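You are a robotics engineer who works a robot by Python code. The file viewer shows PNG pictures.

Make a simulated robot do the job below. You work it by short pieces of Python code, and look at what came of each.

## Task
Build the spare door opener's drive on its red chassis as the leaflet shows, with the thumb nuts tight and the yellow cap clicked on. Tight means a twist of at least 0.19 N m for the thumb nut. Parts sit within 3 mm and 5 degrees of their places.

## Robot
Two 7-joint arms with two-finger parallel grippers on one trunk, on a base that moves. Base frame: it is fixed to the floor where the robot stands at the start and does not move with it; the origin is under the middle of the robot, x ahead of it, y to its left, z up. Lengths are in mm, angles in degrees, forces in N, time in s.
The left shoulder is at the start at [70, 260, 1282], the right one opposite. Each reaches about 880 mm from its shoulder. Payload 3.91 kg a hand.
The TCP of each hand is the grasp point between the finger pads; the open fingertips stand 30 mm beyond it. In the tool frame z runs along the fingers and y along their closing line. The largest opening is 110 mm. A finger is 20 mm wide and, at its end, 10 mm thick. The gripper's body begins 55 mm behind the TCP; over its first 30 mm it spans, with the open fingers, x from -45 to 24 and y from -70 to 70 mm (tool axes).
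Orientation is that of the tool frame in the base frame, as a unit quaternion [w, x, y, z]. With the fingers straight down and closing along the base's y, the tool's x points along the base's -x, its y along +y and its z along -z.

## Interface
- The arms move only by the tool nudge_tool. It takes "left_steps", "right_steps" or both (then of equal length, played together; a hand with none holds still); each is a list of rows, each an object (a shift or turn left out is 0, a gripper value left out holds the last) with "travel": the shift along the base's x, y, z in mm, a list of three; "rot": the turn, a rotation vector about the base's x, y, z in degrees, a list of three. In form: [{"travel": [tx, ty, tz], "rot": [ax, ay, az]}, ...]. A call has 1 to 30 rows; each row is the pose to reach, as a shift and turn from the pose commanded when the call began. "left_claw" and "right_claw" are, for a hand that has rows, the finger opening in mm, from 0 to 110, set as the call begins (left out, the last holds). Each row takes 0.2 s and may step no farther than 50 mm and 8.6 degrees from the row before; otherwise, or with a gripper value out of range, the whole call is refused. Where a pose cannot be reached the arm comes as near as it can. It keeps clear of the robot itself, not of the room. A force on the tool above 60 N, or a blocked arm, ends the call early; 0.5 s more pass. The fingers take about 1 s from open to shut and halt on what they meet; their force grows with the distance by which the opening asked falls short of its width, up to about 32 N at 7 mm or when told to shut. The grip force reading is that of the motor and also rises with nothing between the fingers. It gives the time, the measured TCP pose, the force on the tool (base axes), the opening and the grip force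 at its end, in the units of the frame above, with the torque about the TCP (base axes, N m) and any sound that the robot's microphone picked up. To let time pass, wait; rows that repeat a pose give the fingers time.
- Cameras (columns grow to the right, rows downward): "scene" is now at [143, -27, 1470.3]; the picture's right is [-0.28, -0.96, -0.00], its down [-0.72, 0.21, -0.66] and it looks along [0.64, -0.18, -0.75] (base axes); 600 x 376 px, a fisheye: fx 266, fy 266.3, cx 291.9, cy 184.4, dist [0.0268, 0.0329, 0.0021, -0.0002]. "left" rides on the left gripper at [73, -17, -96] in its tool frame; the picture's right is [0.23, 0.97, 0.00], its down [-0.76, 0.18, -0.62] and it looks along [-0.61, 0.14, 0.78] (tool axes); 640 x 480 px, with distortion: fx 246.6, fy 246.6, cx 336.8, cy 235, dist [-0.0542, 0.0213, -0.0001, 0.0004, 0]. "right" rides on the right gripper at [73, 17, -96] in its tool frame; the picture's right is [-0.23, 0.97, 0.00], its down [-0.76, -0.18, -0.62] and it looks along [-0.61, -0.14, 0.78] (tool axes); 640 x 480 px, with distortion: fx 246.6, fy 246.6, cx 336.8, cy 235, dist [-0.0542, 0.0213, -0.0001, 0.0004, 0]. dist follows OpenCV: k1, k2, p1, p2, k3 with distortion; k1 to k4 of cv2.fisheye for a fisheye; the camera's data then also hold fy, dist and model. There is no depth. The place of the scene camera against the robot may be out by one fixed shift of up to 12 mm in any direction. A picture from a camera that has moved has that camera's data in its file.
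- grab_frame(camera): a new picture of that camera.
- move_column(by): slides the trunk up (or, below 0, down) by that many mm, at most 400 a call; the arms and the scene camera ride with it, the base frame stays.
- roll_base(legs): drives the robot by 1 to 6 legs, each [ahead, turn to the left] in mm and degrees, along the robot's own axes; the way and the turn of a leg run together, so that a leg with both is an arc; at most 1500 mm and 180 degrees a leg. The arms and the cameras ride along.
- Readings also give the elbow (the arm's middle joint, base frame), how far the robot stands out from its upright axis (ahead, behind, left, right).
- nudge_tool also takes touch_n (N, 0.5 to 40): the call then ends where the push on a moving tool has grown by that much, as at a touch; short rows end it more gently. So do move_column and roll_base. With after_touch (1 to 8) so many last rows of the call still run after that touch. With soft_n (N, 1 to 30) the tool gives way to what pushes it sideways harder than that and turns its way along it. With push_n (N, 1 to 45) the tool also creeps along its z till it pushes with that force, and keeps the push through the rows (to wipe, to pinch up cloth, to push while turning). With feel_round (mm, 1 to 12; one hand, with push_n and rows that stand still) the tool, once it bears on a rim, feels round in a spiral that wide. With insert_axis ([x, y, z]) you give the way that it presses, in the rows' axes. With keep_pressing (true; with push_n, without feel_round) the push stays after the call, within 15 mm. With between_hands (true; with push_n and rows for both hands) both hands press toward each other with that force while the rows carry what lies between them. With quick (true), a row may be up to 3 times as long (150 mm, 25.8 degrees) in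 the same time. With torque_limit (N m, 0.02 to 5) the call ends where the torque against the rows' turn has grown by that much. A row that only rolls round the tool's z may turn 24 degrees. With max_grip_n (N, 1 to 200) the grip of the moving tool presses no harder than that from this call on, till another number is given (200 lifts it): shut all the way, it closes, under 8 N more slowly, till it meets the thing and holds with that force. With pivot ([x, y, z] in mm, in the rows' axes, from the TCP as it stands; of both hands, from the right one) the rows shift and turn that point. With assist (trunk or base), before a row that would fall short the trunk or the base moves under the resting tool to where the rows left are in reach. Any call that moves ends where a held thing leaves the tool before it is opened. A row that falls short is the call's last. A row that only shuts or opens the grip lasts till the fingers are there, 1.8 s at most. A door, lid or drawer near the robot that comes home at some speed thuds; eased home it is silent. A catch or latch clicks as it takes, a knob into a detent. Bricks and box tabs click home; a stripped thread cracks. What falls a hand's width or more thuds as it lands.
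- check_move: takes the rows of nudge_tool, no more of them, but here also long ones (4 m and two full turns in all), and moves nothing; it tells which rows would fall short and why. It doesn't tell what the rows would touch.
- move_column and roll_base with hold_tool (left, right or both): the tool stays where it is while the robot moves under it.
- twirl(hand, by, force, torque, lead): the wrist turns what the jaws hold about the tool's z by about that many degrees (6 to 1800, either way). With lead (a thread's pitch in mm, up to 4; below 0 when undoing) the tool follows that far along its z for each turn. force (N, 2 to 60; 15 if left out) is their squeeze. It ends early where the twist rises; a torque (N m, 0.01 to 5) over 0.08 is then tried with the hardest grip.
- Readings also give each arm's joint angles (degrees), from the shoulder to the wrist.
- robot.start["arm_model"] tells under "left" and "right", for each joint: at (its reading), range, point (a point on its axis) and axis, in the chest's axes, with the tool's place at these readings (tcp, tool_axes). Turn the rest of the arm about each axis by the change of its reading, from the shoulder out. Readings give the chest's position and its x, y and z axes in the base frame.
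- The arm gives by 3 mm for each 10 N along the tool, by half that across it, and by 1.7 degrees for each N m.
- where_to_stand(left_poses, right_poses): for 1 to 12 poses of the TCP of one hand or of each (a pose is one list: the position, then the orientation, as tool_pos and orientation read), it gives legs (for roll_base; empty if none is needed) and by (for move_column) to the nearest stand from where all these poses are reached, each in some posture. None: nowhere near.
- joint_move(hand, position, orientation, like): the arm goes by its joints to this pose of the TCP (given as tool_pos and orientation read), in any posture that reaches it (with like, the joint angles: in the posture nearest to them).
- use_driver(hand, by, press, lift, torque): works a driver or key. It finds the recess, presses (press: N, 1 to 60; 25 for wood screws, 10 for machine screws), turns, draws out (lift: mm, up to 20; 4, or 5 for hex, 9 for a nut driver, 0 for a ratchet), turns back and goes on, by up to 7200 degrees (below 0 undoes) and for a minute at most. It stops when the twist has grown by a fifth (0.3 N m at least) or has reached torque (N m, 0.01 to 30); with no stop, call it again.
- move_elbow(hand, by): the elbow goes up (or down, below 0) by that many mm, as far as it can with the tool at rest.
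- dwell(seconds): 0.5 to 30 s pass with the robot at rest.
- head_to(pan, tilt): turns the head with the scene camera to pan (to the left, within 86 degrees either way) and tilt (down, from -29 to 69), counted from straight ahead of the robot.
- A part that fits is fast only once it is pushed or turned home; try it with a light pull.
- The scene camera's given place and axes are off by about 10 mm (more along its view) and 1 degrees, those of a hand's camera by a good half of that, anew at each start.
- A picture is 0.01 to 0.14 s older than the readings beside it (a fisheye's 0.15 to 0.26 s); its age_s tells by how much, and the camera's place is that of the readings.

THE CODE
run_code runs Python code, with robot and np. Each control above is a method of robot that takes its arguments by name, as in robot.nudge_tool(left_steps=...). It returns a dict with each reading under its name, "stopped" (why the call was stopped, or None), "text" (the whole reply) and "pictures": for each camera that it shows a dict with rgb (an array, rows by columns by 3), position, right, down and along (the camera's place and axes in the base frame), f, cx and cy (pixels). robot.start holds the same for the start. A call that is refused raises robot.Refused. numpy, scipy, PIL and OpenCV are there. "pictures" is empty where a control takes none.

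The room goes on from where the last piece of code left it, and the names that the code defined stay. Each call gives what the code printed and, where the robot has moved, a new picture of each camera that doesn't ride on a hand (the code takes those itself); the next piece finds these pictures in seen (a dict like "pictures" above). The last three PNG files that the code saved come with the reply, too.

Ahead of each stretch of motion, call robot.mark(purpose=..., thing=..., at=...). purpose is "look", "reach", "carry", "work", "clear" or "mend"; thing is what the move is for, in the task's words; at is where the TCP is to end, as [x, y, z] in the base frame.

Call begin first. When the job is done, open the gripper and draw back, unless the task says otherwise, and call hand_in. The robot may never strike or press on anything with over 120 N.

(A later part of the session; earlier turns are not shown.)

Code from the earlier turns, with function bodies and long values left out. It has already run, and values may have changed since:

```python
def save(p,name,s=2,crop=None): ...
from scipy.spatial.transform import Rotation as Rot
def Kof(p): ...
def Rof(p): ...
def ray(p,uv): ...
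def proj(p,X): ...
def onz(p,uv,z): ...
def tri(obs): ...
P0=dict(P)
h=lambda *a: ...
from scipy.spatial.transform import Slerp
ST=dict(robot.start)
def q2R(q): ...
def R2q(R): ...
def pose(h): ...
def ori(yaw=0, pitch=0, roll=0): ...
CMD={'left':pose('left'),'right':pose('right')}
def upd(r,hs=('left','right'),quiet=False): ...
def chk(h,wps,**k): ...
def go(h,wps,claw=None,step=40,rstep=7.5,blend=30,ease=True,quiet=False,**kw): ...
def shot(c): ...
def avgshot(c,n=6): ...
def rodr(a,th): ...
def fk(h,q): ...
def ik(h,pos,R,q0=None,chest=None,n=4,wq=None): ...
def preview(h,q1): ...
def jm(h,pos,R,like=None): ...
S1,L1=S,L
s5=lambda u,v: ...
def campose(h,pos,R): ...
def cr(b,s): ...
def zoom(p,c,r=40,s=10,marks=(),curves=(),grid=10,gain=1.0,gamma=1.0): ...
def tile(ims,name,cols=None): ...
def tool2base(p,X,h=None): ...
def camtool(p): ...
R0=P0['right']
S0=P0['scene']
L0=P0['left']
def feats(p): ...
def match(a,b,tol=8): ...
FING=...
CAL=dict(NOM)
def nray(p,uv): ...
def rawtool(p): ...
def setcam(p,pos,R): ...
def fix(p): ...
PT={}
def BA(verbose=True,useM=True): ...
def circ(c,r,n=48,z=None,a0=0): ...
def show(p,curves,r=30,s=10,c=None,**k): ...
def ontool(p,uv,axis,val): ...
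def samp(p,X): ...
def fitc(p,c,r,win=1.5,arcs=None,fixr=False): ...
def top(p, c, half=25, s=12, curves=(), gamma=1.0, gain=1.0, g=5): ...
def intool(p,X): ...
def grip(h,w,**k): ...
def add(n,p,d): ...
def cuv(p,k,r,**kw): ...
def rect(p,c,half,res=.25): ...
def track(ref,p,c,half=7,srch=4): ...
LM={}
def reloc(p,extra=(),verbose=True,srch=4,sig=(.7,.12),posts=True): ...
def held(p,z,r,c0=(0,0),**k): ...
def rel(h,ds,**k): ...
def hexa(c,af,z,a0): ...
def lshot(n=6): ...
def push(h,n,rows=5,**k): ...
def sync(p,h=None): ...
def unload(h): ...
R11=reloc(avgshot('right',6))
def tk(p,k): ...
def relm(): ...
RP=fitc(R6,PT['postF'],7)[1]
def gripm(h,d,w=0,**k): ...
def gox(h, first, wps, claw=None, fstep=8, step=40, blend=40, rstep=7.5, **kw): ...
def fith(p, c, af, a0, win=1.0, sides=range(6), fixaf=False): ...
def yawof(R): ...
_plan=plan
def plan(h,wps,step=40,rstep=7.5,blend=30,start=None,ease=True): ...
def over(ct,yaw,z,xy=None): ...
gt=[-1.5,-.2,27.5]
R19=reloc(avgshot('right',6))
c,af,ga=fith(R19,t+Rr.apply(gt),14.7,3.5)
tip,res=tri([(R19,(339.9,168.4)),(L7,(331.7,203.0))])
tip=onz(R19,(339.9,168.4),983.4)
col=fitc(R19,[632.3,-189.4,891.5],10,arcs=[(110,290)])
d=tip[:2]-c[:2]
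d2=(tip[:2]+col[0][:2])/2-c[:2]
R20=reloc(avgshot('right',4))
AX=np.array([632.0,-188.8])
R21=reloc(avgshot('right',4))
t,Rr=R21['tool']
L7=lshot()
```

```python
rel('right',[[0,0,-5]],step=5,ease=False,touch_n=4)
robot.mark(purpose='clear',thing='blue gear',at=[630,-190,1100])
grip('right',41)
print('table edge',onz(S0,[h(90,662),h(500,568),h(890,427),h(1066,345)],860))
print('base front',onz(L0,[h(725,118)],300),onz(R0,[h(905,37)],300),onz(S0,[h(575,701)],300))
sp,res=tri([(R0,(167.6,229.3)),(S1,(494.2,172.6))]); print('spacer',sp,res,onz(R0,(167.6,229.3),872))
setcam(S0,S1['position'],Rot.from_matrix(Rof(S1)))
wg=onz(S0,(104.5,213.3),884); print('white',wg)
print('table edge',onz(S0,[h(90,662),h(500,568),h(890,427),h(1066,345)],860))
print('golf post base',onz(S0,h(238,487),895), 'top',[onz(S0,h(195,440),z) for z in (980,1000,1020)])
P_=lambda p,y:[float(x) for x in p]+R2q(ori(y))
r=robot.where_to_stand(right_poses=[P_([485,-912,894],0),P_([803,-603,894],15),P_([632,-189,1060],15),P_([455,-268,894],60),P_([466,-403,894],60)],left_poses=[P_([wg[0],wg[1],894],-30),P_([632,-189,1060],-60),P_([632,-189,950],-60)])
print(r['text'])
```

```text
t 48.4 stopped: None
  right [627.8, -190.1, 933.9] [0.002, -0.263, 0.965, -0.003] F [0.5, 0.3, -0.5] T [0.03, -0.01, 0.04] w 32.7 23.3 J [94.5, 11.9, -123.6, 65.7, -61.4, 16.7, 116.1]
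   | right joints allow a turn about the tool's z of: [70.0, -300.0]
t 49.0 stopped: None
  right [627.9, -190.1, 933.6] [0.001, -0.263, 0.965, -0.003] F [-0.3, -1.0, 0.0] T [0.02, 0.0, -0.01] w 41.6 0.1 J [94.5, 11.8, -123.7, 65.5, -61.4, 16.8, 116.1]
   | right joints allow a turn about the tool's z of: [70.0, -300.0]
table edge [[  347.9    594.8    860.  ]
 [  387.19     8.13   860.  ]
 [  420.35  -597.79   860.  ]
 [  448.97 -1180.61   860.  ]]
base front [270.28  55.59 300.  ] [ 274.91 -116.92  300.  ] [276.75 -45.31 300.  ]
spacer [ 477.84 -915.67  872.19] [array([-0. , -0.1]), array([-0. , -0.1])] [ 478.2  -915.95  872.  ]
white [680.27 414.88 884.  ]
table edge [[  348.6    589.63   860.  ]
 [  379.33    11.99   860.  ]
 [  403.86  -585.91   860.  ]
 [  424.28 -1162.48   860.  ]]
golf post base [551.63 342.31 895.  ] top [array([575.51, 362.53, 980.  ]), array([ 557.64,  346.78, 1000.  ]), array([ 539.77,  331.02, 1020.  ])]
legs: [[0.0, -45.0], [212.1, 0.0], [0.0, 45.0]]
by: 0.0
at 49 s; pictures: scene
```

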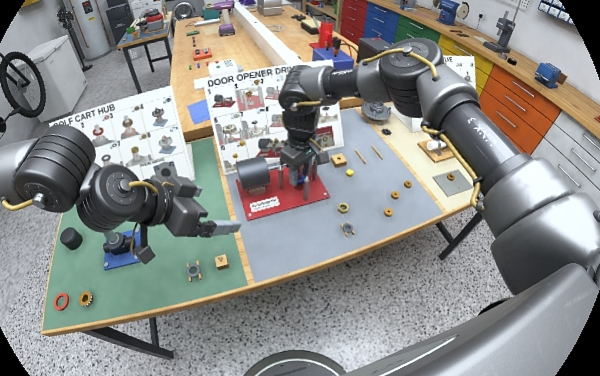

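```python
ch=np.array([151,-151,1282.])
for h_,pos,yaws in [('right',(478,-916,894),(-30,0,30)),('right',(803,-603,894),(0,30)),('right',(632,-189,1060),(15,30,45)),('right',(455,-268,900),(45,90)),('right',(466,-403,894),(15,45)),('right',(525,-709,894),(0,30)),('left',(680,415,894),(-60,-30,0,30)),('left',(632,-189,1060),(-30,-45,-60))]:
    for y in yaws:
        q,e,el=ik(h_,np.array(pos),ori(y),q0=np.array(ST[h_+'_joint angles']),chest=ch); print(h_,pos,y,q.round(),round(e,1))
gox('right',[0,0,15],[([630,-190,1090],ori(30.5)),([420,-560,1110],ori(10))],claw=41,fstep=15,blend=55)
L8=lshot(8); tile([zoom(L8,(338,170),40,12)],'b.png')
R22=fix(avgshot('right',6)); save(R22,'a.png',2,(0,0,640,400))
```

```text
right (478, -916, 894) -30 [ 68.  81. -94.  57. -66.  11.  98.] 0.0
right (478, -916, 894) 0 [ 69.  81. -95.  57. -66.  11.  69.] 0.0
right (478, -916, 894) 30 [ 69.  81. -95.  57. -66.  11.  39.] 0.0
right (803, -603, 894) 0 [  84.   24. -126.   30.  -63.   30.  105.] 0.1
right (803, -603, 894) 30 [  84.   24. -127.   31.  -62.   30.   76.] 0.1
right (632, -189, 1060) 15 [ 111.    4. -112.  101.  -66.   16.  172.] 0.1
right (632, -189, 1060) 30 [ 112.    4. -113.  102.  -64.   17.  157.] 0.0
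right (632, -189, 1060) 45 [ 112.    3. -114.  102.  -63.   17.  143.] 0.0
right (455, -268, 900) 45 [  91.    5. -124.  134.  -63.  -22.  168.] 0.1
right (455, -268, 900) 90 [  91.    5. -124.  134.  -63.  -22.  123.] 0.1
right (466, -403, 894) 15 [  92.   32. -132.  138.  -58.  -27.  172.] 0.5
right (466, -403, 894) 45 [  89.   34. -126.  138.  -64.  -27.  143.] 0.1
right (525, -709, 894) 0 [ 75.  79. -98. 101. -68.  -7. 111.] 0.0
right (525, -709, 894) 30 [ 76.  79. -99. 101. -68.  -7.  81.] 0.0
left (680, 415, 894) -60 [  85.   55. -112.   64.  -66.    8.   41.] 0.0
left (680, 415, 894) -30 [  85.   55. -111.   64.  -66.    8.   71.] 0.0
left (680, 415, 894) 0 [  85.   55. -110.   63.  -66.    8.  101.] 0.0
left (680, 415, 894) 30 [  83.   55. -107.   63.  -68.    7.  130.] 0.0
left (632, -189, 1060) -30 [ 110.   -7. -111.   90.  -66.   20.  158.] 0.1
left (632, -189, 1060) -45 [ 111.   -7. -112.   90.  -65.   21.  143.] 0.1
left (632, -189, 1060) -60 [ 112.   -8. -113.   91.  -63.   21.  129.] 0.0
t 53.1 stopped: None
  right [419.6, -560.0, 1109.0] [0.003, -0.089, 0.996, -0.003] F [-0.4, -0.1, 0.3] T [-0.04, 0.03, 0.0] w 41.6 0.0 J [141.8, 68.7, -142.7, 101.6, -83.6, 15.3, 105.4]
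   | right joints allow a turn about the tool's z of: [60.0, -270.0]
at 53 s; pictures: scene, b.png, a.png
```

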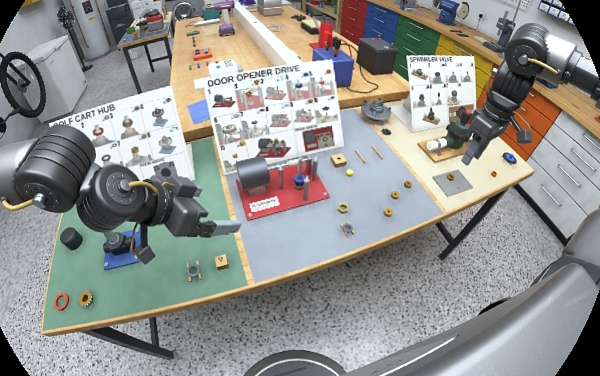

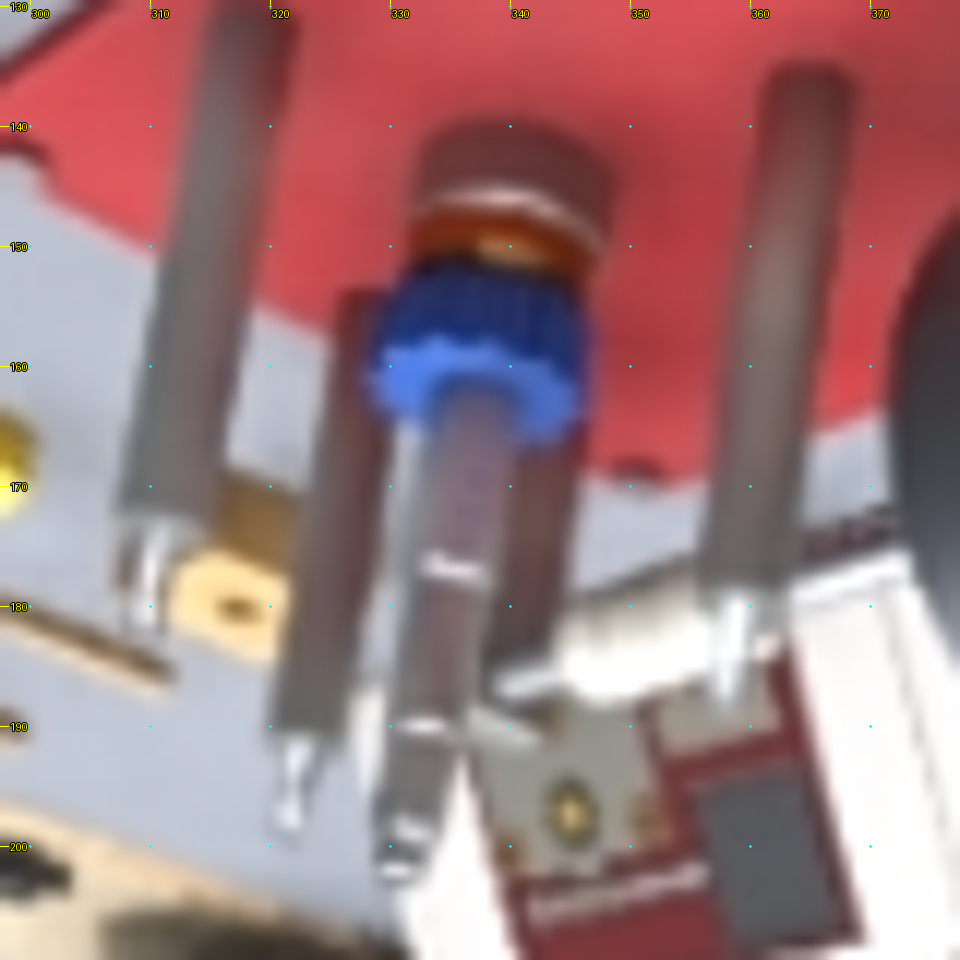

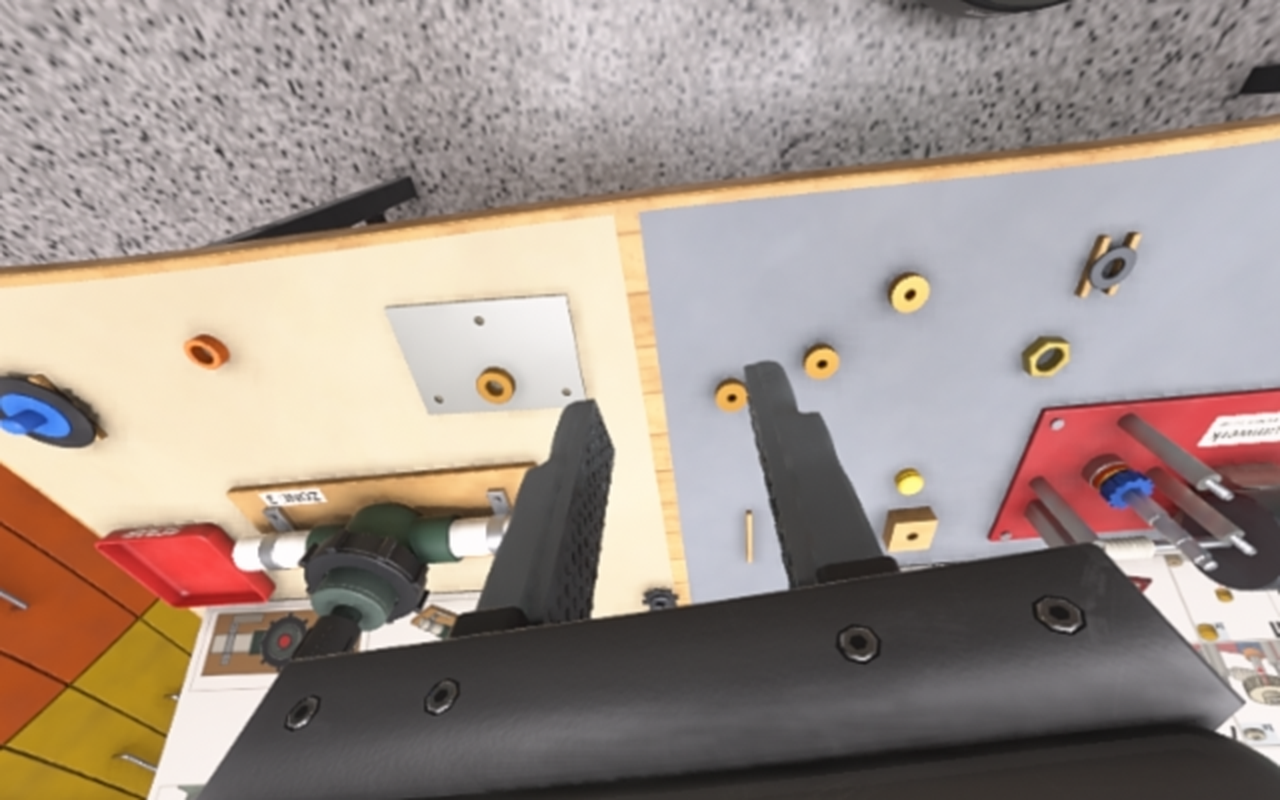

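```python
reloc(R22)
print('spacer',tri([(R22,(101.5,176.8)),(R0,(167.6,229.3)),(S1,(494.2,172.6))]))
print('valve knob',onz(S1,(466,121),1000),onz(S1,(466,121),1040),onz(S1,(466,121),1060),'valve',onz(R22,h(385,545),900))
tile([top(R22,[510,-708,863],70,7,g=10)],'a.png')
robot.mark(purpose='reach',thing='orange spacer',at=[478,-916,894])
r=upd(robot.roll_base(legs=[[0,-44],[206,0],[0,44]]))
print(ST['robot x, y, heading'],ST['chest position'],ST['chest axes'])
CMD={'left':pose('left'),'right':pose('right')}
```

```text
reloc [-0.17  0.51  0.34  0.1  -0.01  0.07] tool [ 419.38 -559.61 1109.64] [('hex', 0.2), ('postF', 0.1)]
spacer (array([ 478.93, -916.24,  871.2 ]), [array([-1.3, -0.7]), array([0.3, 0.1]), array([-0.3, -0.1])])
valve knob [ 642.24 -824.53 1000.  ] [ 599.2  -754.91 1040.  ] [ 577.68 -720.1  1060.  ] valve [ 661.29 -839.18  900.  ]
t 59.1 stopped: None
  left [605.6, -88.9, 1085.8] [0.312, 0.451, 0.818, -0.171] F [0.0, -0.4, 0.2] T [-0.01, -0.01, -0.01] w 109.9 0.0 J [94.4, 31.5, -94.3, 132.7, -53.3, -25.9, 125.6]
  right [577.4, -697.8, 1109.3] [0.002, -0.091, 0.996, -0.001] F [-0.3, 0.0, -0.2] T [0.0, 0.02, -0.02] w 41.6 0.1 J [141.5, 68.7, -142.3, 101.3, -83.8, 15.5, 105.3]
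[152.9, -144.5, 0.6] [153.1, -143.6, 1285.3] [[1.0, 0.0074, -0.0003], [-0.0074, 1.0, -0.0002], [0.0003, 0.0002, 1.0]]
at 59 s; pictures: scene, a.png
```

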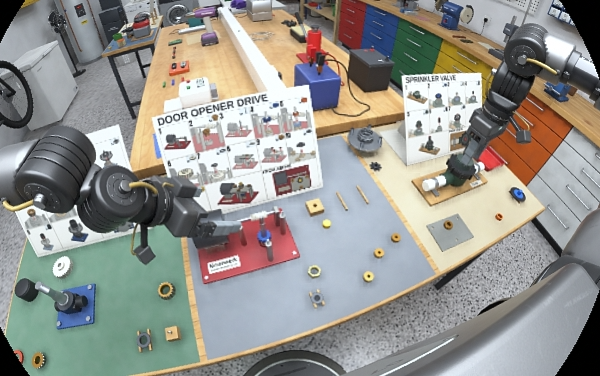

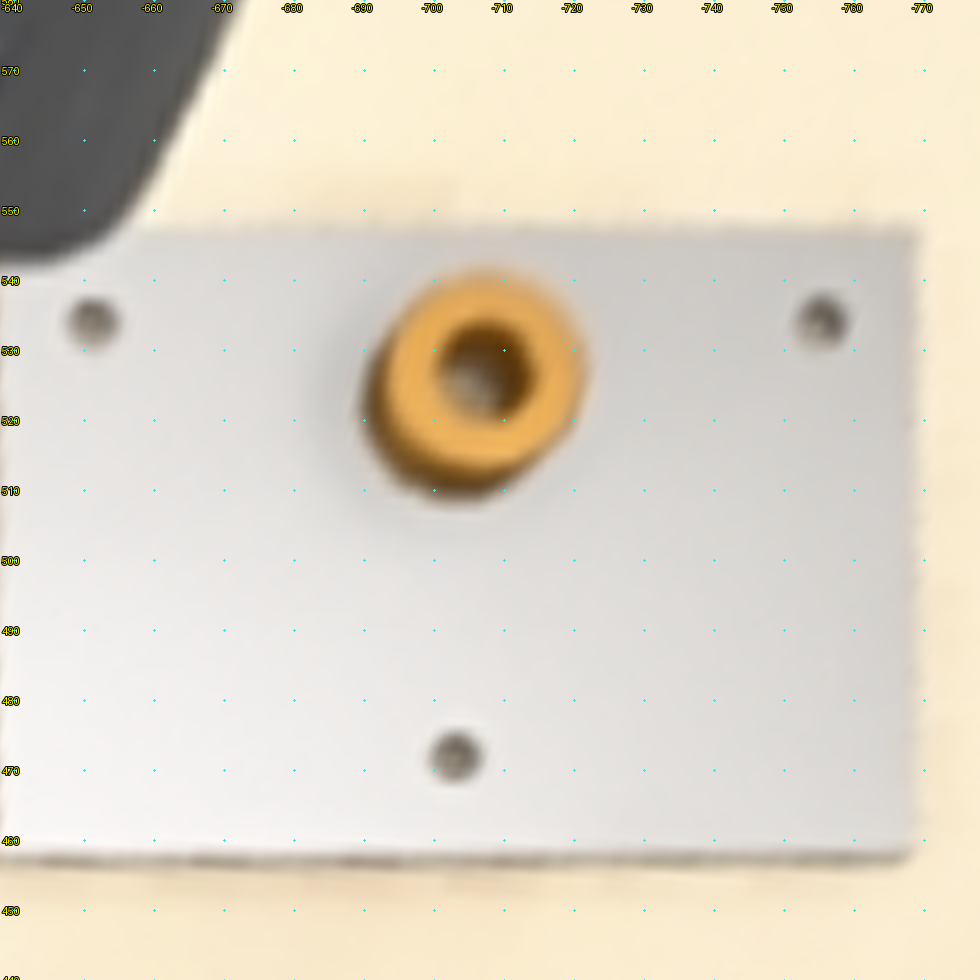

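```python
print('golf leaflet bottom',onz(S0,[h(160,421),h(350,371)],860), 'cap',onz(S0,h(140,470),890))
print('our leaflet bottom',onz(R11,[h(700,400),h(1200,393)],860))
L9=reloc(avgshot('left',6),srch=8,sig=(3,.4)); R23=fix(avgshot('right',6))
save(L9,'a.png',2,(0,0,640,400)); save(R23,'b.png',2,(0,0,640,400))
wl=[([660,250,1090],ori(-35,10)),([680,415,1060],ori(-30)),([680,415,965],ori(-30))]
wr=[([490,-860,1070],ori(15)),([478.5,-916,990],ori(15)),([478.5,-916,935],ori(15))]
chk('left',wl,blend=60);chk('right',wr,blend=60)
```

```text
golf leaflet bottom [[742.08 540.83 860.  ]
 [752.17 185.28 860.  ]] cap [622.39 529.82 890.  ]
our leaflet bottom [[ 764.6  -333.9   860.  ]
 [ 750.05  -53.77  860.  ]]
reloc [ 0.57 -1.21 -1.38  0.01 -0.21 -0.03] tool [ 606.62  -90.74 1084.07] [('scrR', 0.0), ('postF', 0.1), ('postL', 0.1)]
18 rows: every row is in reach
11 rows: right hand would fall short: row 2, 3, 4, 5, 6, 7, 8 (row 2: joint 3, 5 at its end (1 is at the shoulder); short by 39.0 mm and 1.0 degrees; another posture of the arm reaches the last pose; with assist the robot looks for a place from which the rows are in reach)
at 59 s; pictures: scene, a.png, b.png
```

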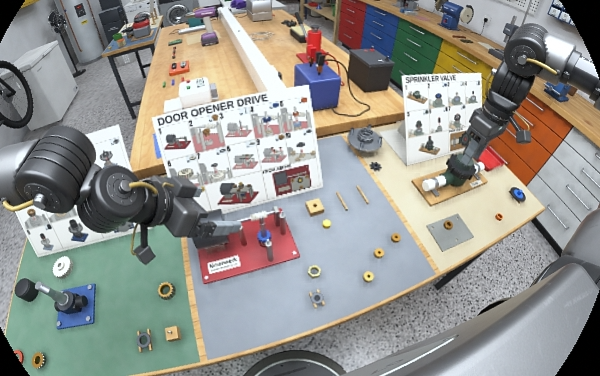

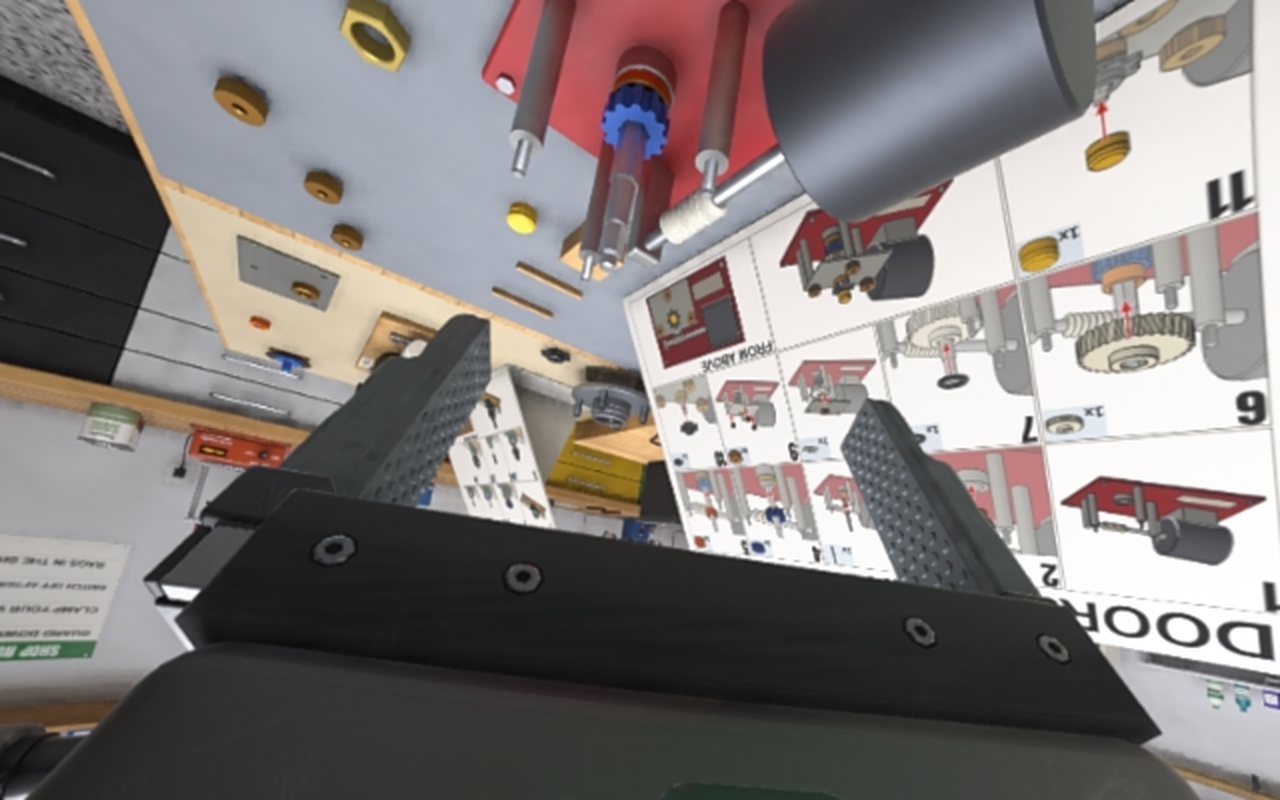

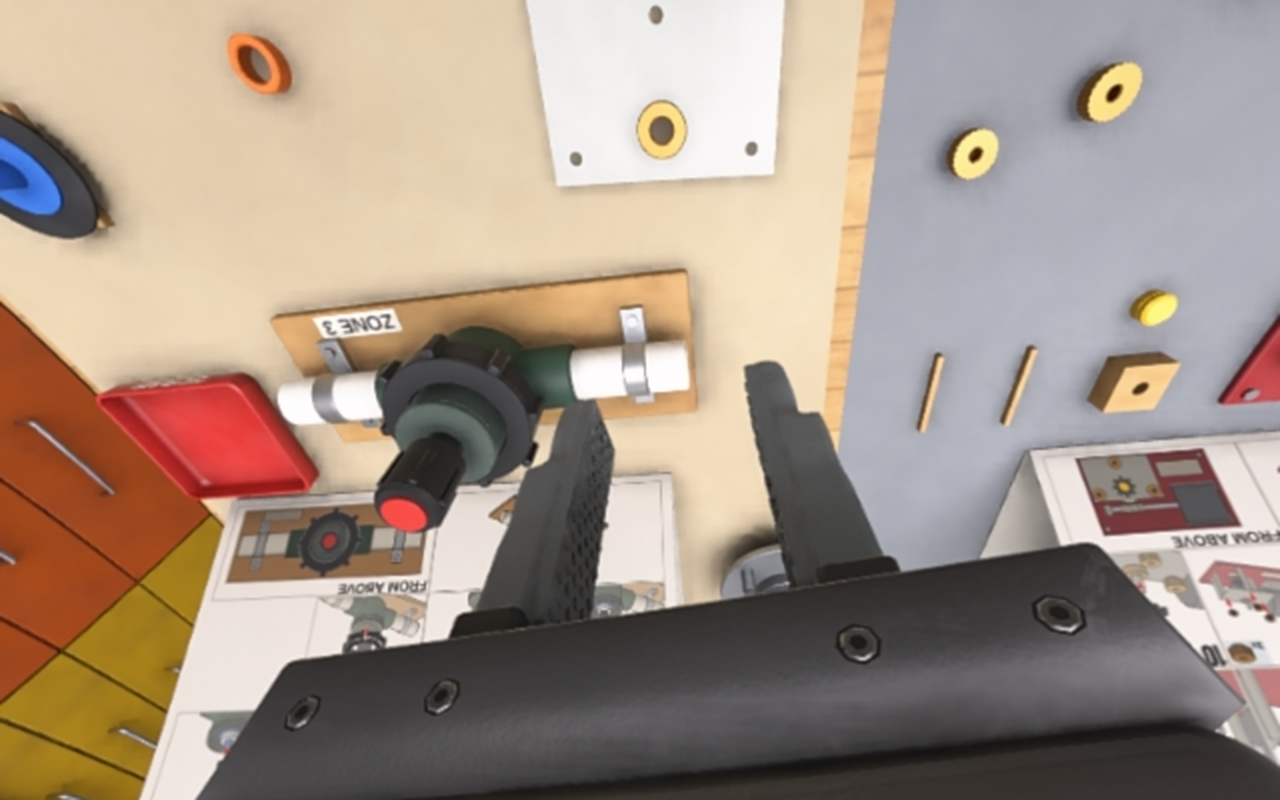

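```python
def go2(rl,rr,el,er,**kw):
    n=max(len(rl),len(rr)); rl=rl+[rl[-1]]*(n-len(rl)); rr=rr+[rr[-1]]*(n-len(rr))
    c=robot.check_move(left_steps=rl,right_steps=rr)['text']
    if 'every row' not in c: raise Exception(c)
    r=upd(robot.nudge_tool(left_steps=rl,right_steps=rr,**kw))
    if r['stopped']: CMD['left'],CMD['right']=pose('left'),pose('right')
    else: CMD['left'],CMD['right']=el,er
    return r
wr=[([515,-750,1005],ori(15)),([478.5,-916,975],ori(15)),([478.5,-916,935],ori(15))]
rl,el=plan('left',wl,blend=60); rr,er=plan('right',wr,blend=60,step=30)
robot.mark(purpose='reach',thing='orange spacer (left hand: white gear)',at=[478,-916,894])
go2(rl,rr,el,er,left_claw=80)
R24=fix(avgshot('right',6)); L10=fix(avgshot('left',6))
sp=np.array([478.5,-916,871.])
tile([top(R24,sp,25,14),top(L10,[wg[0],wg[1],884],42,8)],'b.png'); save(L10,'a.png',2,(0,0,640,400))
print(R24['tool'][0],L10['tool'][0])
```

```text
t 63.1 stopped: None
  left [682.8, 412.9, 963.7] [0.0, 0.261, 0.965, -0.001] F [0.4, 0.7, 0.8] T [0.03, 0.01, -0.02] w 80.0 0.2 J [100.8, 54.6, -125.1, 72.2, -66.6, 13.7, 78.0]
  right [477.9, -916.3, 937.2] [-0.001, -0.134, 0.991, 0.0] F [0.2, 0.5, -0.6] T [-0.03, -0.02, -0.02] w 41.6 0.1 J [98.5, 82.8, -124.0, 59.0, -68.3, 13.7, 53.6]
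   | left joints allow a turn about the tool's z of: [250.0, -100.0]
   | right joints allow a turn about the tool's z of: [120.0, -230.0]
[ 477.49 -916.83  937.  ] [682.07 412.56 963.25]
at 63 s; pictures: scene, b.png, a.png
```

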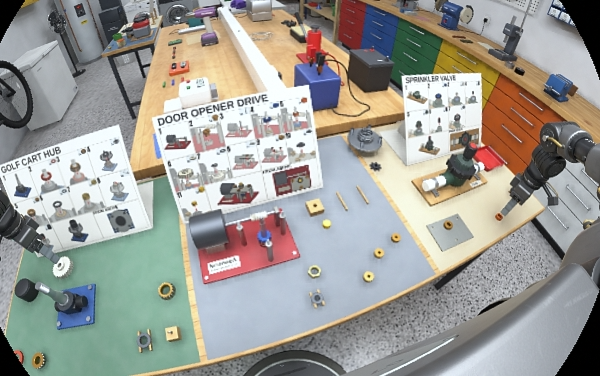

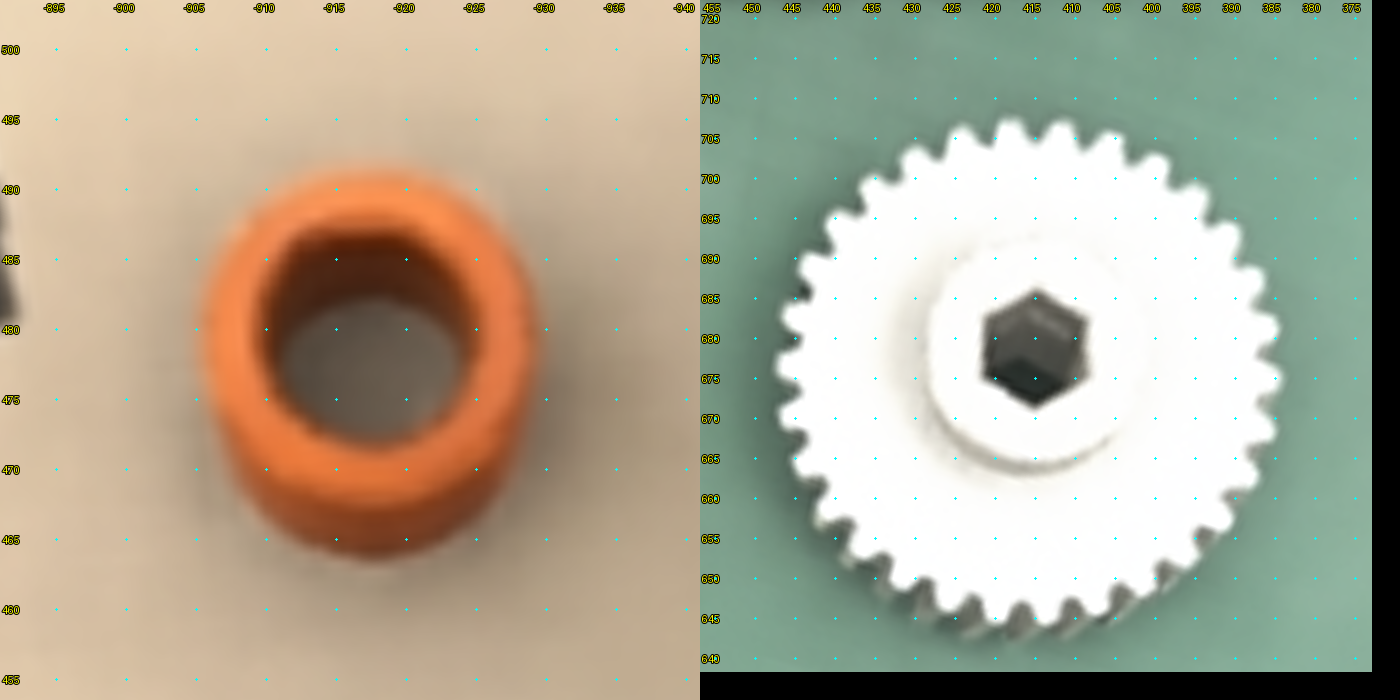

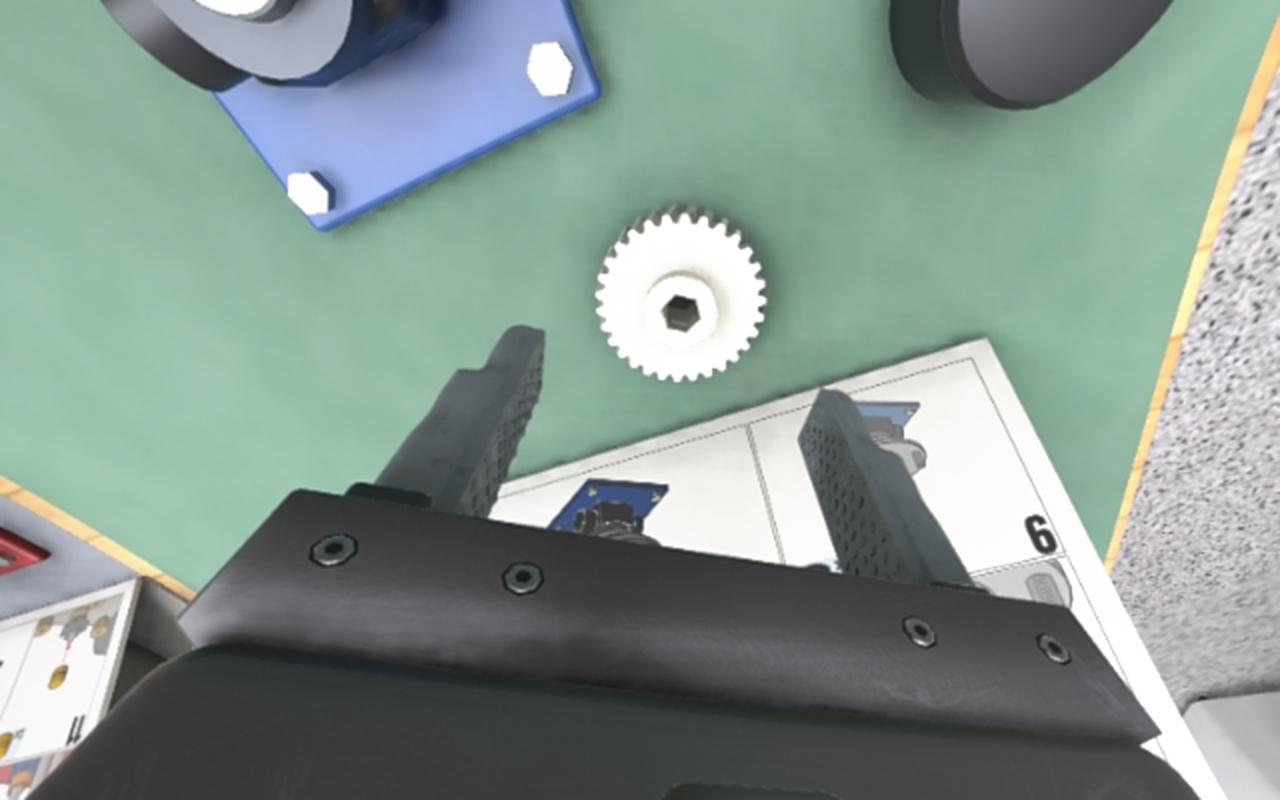

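```python
sc,sr=fitc(R24,[478.9,-917.5,872],12,win=1.2); print(sc,sr,fitc(R24,sc,8))
sync(R24)
robot.mark(purpose='reach',thing='orange spacer',at=[sc[0],sc[1],895])
go('right',[([sc[0],sc[1],910],ori(15)),([sc[0],sc[1],895],ori(15))],step=15,blend=5,claw=36)
R25=fix(avgshot('right',4)); c=fitc(R25,sc,12,win=2.5,fixr=True)[0]; print(intool(R25,c))
d=c-R25['tool'][0]; d[2]=0
assert np.abs(d).max()<4
gripm('right',d if np.abs(d).max()>1.2 else [0,0,0],max_grip_n=20)
R26=fix(avgshot('right',6)); c,sr=fitc(R26,c,12,win=2); st=intool(R26,c); print(st,sr,intool(R26,fitc(R26,c,8)[0]))
tile([top(R26,c,22,16,gamma=.8,curves=[circ(c,12),circ(c,12,z=860)])],'b.png')
```

```text
[ 478.84 -917.52  872.  ] 11.83846755240124 (array([ 478.63, -917.49,  872.  ]), np.float64(7.825769410652932))
t 64.4 stopped: None
  right [477.5, -917.3, 894.2] [-0.002, -0.128, 0.992, 0.001] F [-0.1, -0.1, -0.1] T [-0.02, -0.02, 0.03] w 35.4 0.0 J [88.5, 80.0, -125.1, 57.2, -58.0, 18.5, 58.2]
   | right joints allow a turn about the tool's z of: [120.0, -230.0]
[-1.08 -0.13 22.05]
t 66.2 stopped: None
  right [476.8, -918.8, 894.2] [-0.002, -0.128, 0.992, 0.001] F [0.8, 0.2, 0.6] T [0.01, -0.03, 0.03] w 22.5 18.0 J [88.4, 80.0, -125.1, 56.9, -58.0, 18.7, 58.1]
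   | right joints allow a turn about the tool's z of: [120.0, -230.0]
[-1.81 -0.11 22.48] 11.840147098865666 [-1.44 -0.26 22.48]
at 66 s; pictures: scene, b.png
```

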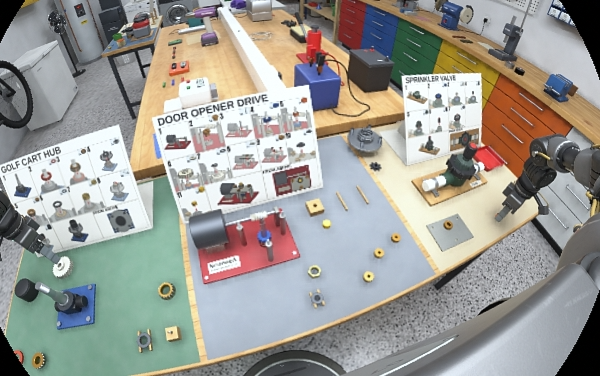

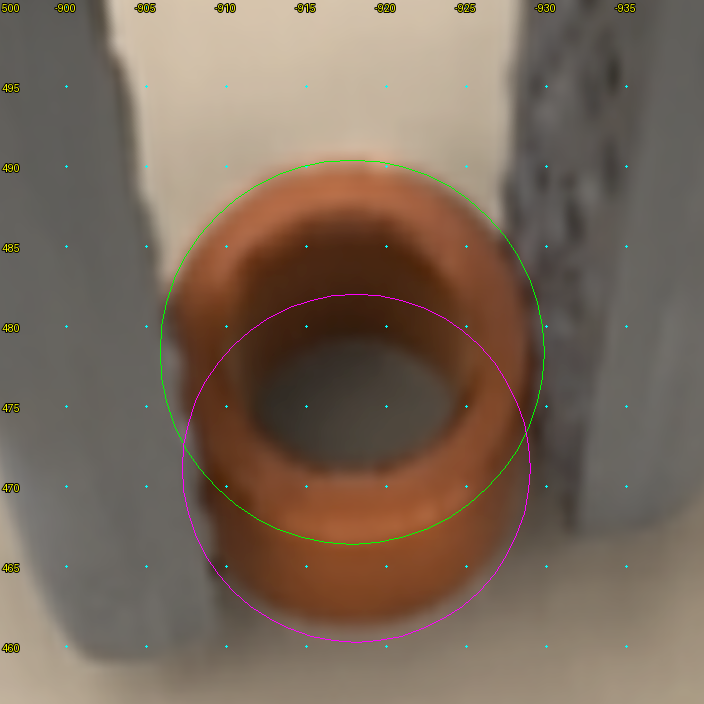

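```python
st=np.array([-1.6,-.2,22.5]); sync(R26)
robot.mark(purpose='carry',thing='orange spacer',at=list(over(st,32,938)))
gox('right',[0,0,12],[([480,-900,965],ori(17)),([530,-560,1000],ori(28)),(over(st,32,1075)+[-15,-50,0],ori(32)),(over(st,32,1072),ori(32)),(over(st,32,1052),ori(32))],fstep=12,blend=60,step=45)
R27=reloc(avgshot('right',6),srch=7,sig=(2,.25)); t,Rr=R27['tool']; print('spacer',t+Rr.apply(st),CMD['right'][0], held(R27,22.5,12,st[:2]))
tile([zoom(R27,(336,170),55,8,gamma=.7)],'a.png')
tile([zoom(L0,(238,175),26,10,gamma=.7),zoom(L0,(432,212),26,10,gamma=.7),zoom(L10,(265,178),26,10,gamma=.7),zoom(L10,(410,208),26,10,gamma=.7)],'b.png',2)
```

```text
t 71.0 stopped: None
  right [633.1, -189.1, 1051.0] [0.003, -0.273, 0.962, 0.001] F [0.0, 0.0, 0.2] T [-0.03, 0.05, 0.01] w 22.5 18.6 J [106.9, 6.5, -108.5, 102.5, -70.1, 12.7, 154.2]
   | right joints allow a turn about the tool's z of: [20.0, -340.0]
reloc [-0.33 -0.53  0.86  0.04  0.01  0.01] tool [ 632.54 -189.37 1051.41] [('scrL', 0.1), ('scrR', 0.3), ('lab1', 0.1), ('lab2', 0.2), ('postF', 0.1), ('postL', 0.2), ('postR', 0.2)]
spacer [ 634.13 -188.59 1028.92] [ 630.54 -189.48 1052.  ] (array([ 634.26, -188.26, 1028.92]), array([-1.88,  0.  , 22.5 ]), np.float64(11.90395843474228))
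at 71 s; pictures: scene, a.png, b.png
```

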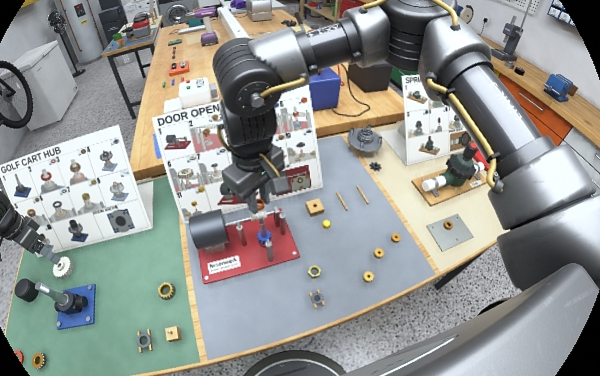

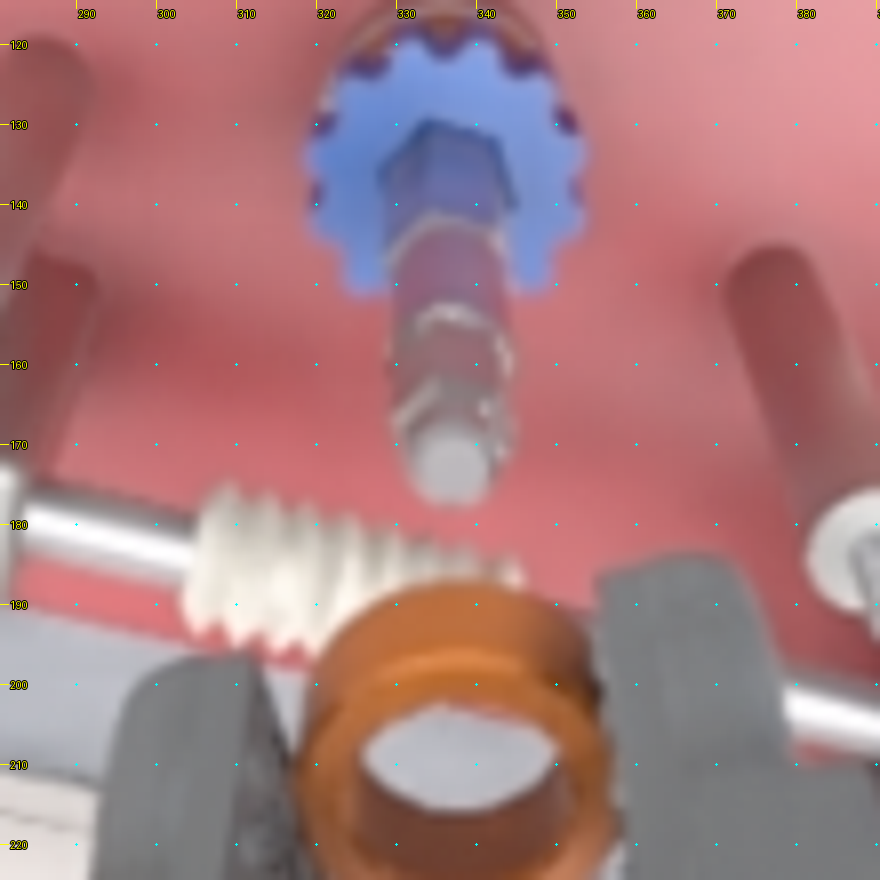

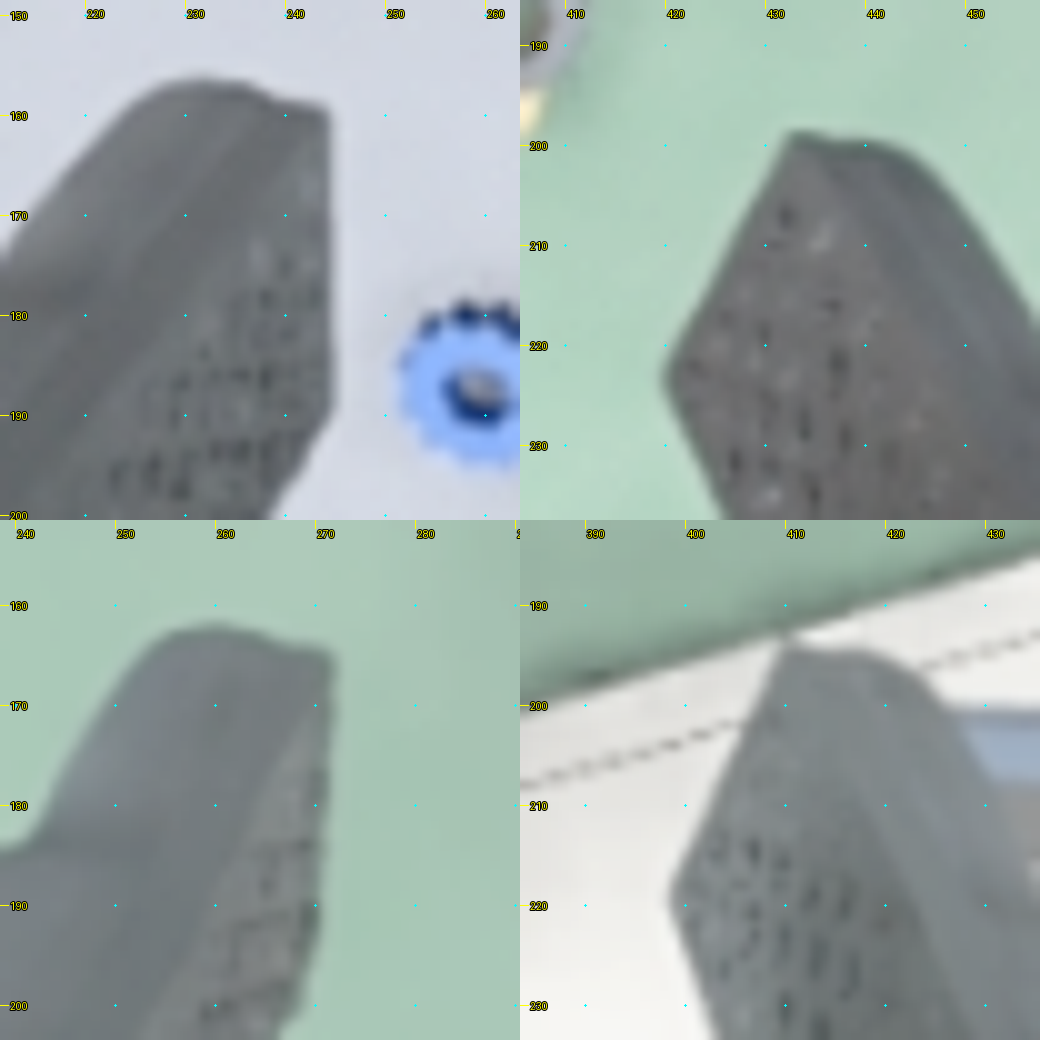

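```python
tip=onz(R27,(336.7,172.8),983.4); bh=fith(R27,[632,-189,903.5],14.5,2.5,sides=(2,3,4,5)); print(tip,bh)
c=t+Rr.apply([-1.75,-.1,22.5]); d=tip[:2]-c[:2]; d2=(tip[:2]+2*bh[0][:2])/3-c[:2]; print(d,d2)
assert np.abs(d).max()<4.5 and np.abs(d2).max()<4.5
sync(R27)
rel('right',[[d[0],d[1],-20],[d[0],d[1],-45],[d2[0],d2[1],-85],[d2[0],d2[1],-113.5]],step=5,blend=1,ease=False,touch_n=4)
R28=reloc(avgshot('right',6),srch=5,sig=(1.5,.2)); t,Rr=R28['tool']; print('spacer',t+Rr.apply(st))
tile([zoom(R28,(336,230),80,6,gamma=.7)],'b.png')
```

```text
[ 630.54 -189.97  983.4 ] (array([ 631.87, -189.39,  903.5 ]), np.float64(15.549514554746157), np.float64(3.3345124184622805))
[-3.66 -1.55] [-2.78 -1.16]
t 76.5 stopped: stopped in row 23 (right hand): the force on the tool changed by as much as was asked; the commanded pose now lies on the row's line, as far along as the tool got
  right [630.2, -189.8, 938.3] [0.002, -0.273, 0.962, 0.001] F [-0.1, -0.5, 0.0] T [-0.02, 0.02, -0.03] w 22.5 18.6 J [95.7, 4.4, -116.1, 97.9, -63.6, 2.0, 151.4]
   | right joints allow a turn about the tool's z of: [20.0, -330.0]
   | stopped in row 23 (right hand): the force on the tool changed by as much as was asked; the commanded pose now lies on the row's line, as far along as the tool got
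reloc [-0.09 -1.06  0.09  0.07  0.07  0.03] tool [ 630.14 -191.08  939.52] [('scrL', 0.6), ('scrR', 0.1), ('lab1', 0.3), ('lab2', 0.3), ('postF', 0.1), ('postR', 0.2)]
spacer [ 631.67 -190.32  917.03]
at 76 s; pictures: scene, b.png
```

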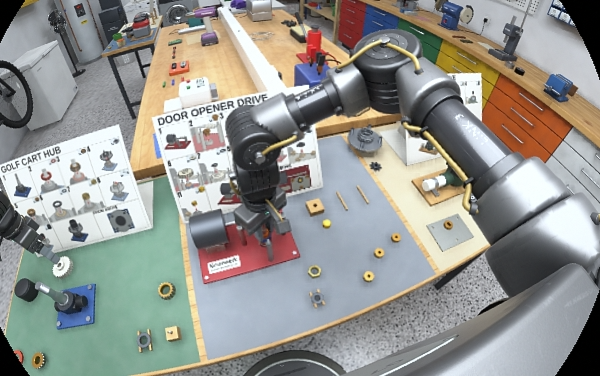

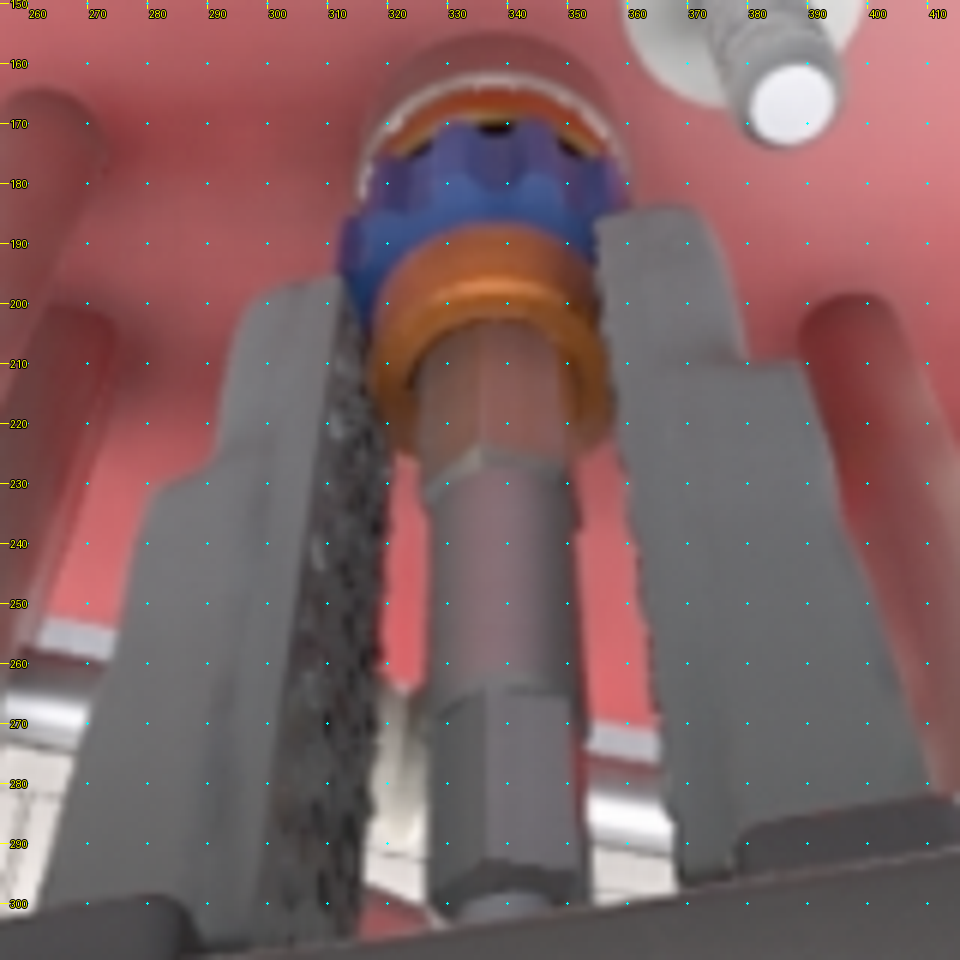

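```python
FING['left']=[((244.6,159),1,-1,111),((245.2,190),-1,-1,111),((432.3,198),1,1,111),((419.2,223.2),-1,1,111),((272.3,164.3),1,-1,81),((270.4,194),-1,-1,81),((409.6,193.2),1,1,81),((397.8,219),-1,1,81)]
ob={}
for k in('postF','postL'): ob[k]=cuv(L9,k,RP)
for k in('scrR','cap','hex','nutA'):
    uv,q=track(LM[k][0],L9,LM[k][1],min(LM[k][2],9)); print(k,uv,q)
    if q>.85: ob[k]=uv
L9['loose']=2; add('L9',L9,ob)
old=dict(PT); oldc=dict(CAL); BA(False)
print({k:(PT[k]-old[k]) for k in('postF','scrL','nutA','cap')}, CAL['left'][0],oldc['left'][0],CAL['right'][0],oldc['right'][0]); relm()
print(ontool(L0,[f[0] for f in FING['left']],2,29.8))
fix(L10)
wc,af,wa=fith(L10,[678.7,414.9,884],13.5,30,win=2); print(wc,af,wa)
def virt(h,pos,R):
    p=dict(P0[h]); c,Rc=CAL[h]; setcam(p,np.array(pos)+R.apply(c),R*Rc); return p
for pos,R_ in [([520,-350,1030],ori(65,28)),([520,-350,1030],ori(90,20)),([520,-360,1030],ori(100,10))]:
    print(proj(virt('right',pos,R_),[[632,-189,z] for z in (900,935,985,1020)]).round().tolist(), ik('right',np.array(pos),R_,q0=np.array(ST['right_joint angles']))[:2])
    chk('right',[([630,-191,1045],ori(32)),(pos,R_)])
```

```text
scrR [252.02  42.55] 0.9115391
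cap [259.57 110.81] 0.5300211
hex [186.12  20.8 ] 0.70057625
nutA [119.33  53.43] 0.7610156
{'postF': array([-0.21, -0.19,  0.48]), 'scrL': array([-0.21, -0.51,  0.56]), 'nutA': array([0.07, 0.07, 0.37]), 'cap': array([-0.19,  0.07,  0.5 ])} [  70.28  -18.47 -100.02] [  70.87  -17.86 -100.68] [ 73.98  16.9  -93.33] [ 73.84  16.92 -93.13]
[[  9.54 -55.68  29.8 ]
 [ -9.84 -55.33  29.8 ]
 [  9.54  55.53  29.8 ]
 [ -9.86  55.72  29.8 ]
 [  9.69 -40.61  29.8 ]
 [ -9.35 -40.48  29.8 ]
 [  9.48  40.62  29.8 ]
 [ -9.83  40.69  29.8 ]]
[678.64 414.25 884.  ] 12.945100010061788 28.877142445432373
[[332.0, 208.0], [334.0, 230.0], [338.0, 265.0], [342.0, 292.0]] (array([ 121.74,   43.08, -147.  ,  144.  ,  -23.3 ,  -18.61,  102.87]), 3.6865598262593937)
11 rows: right hand would fall short: row 10, 11 (row 10: joint 3, 4 at its end (1 is at the shoulder); short by 11.0 mm and 2.0 degrees; the last pose is in reach with the trunk moved by 50.0 mm; with assist the robot looks for a place from which the rows are in reach)
[[276.0, 229.0], [274.0, 251.0], [272.0, 288.0], [271.0, 318.0]] (array([ 101.6 ,   48.85, -107.72,  139.43,  -58.41,   -1.38,   88.65]), 0.08499702825439089)
14 rows: every row is in reach
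[[258.0, 253.0], [254.0, 275.0], [246.0, 312.0], [240.0, 343.0]] (array([ 108.55,   40.51, -115.04,  138.73,  -61.19,    0.78,   85.19]), 0.08134904327597119)
15 rows: every row is in reach
at 76 s; pictures: scene
```

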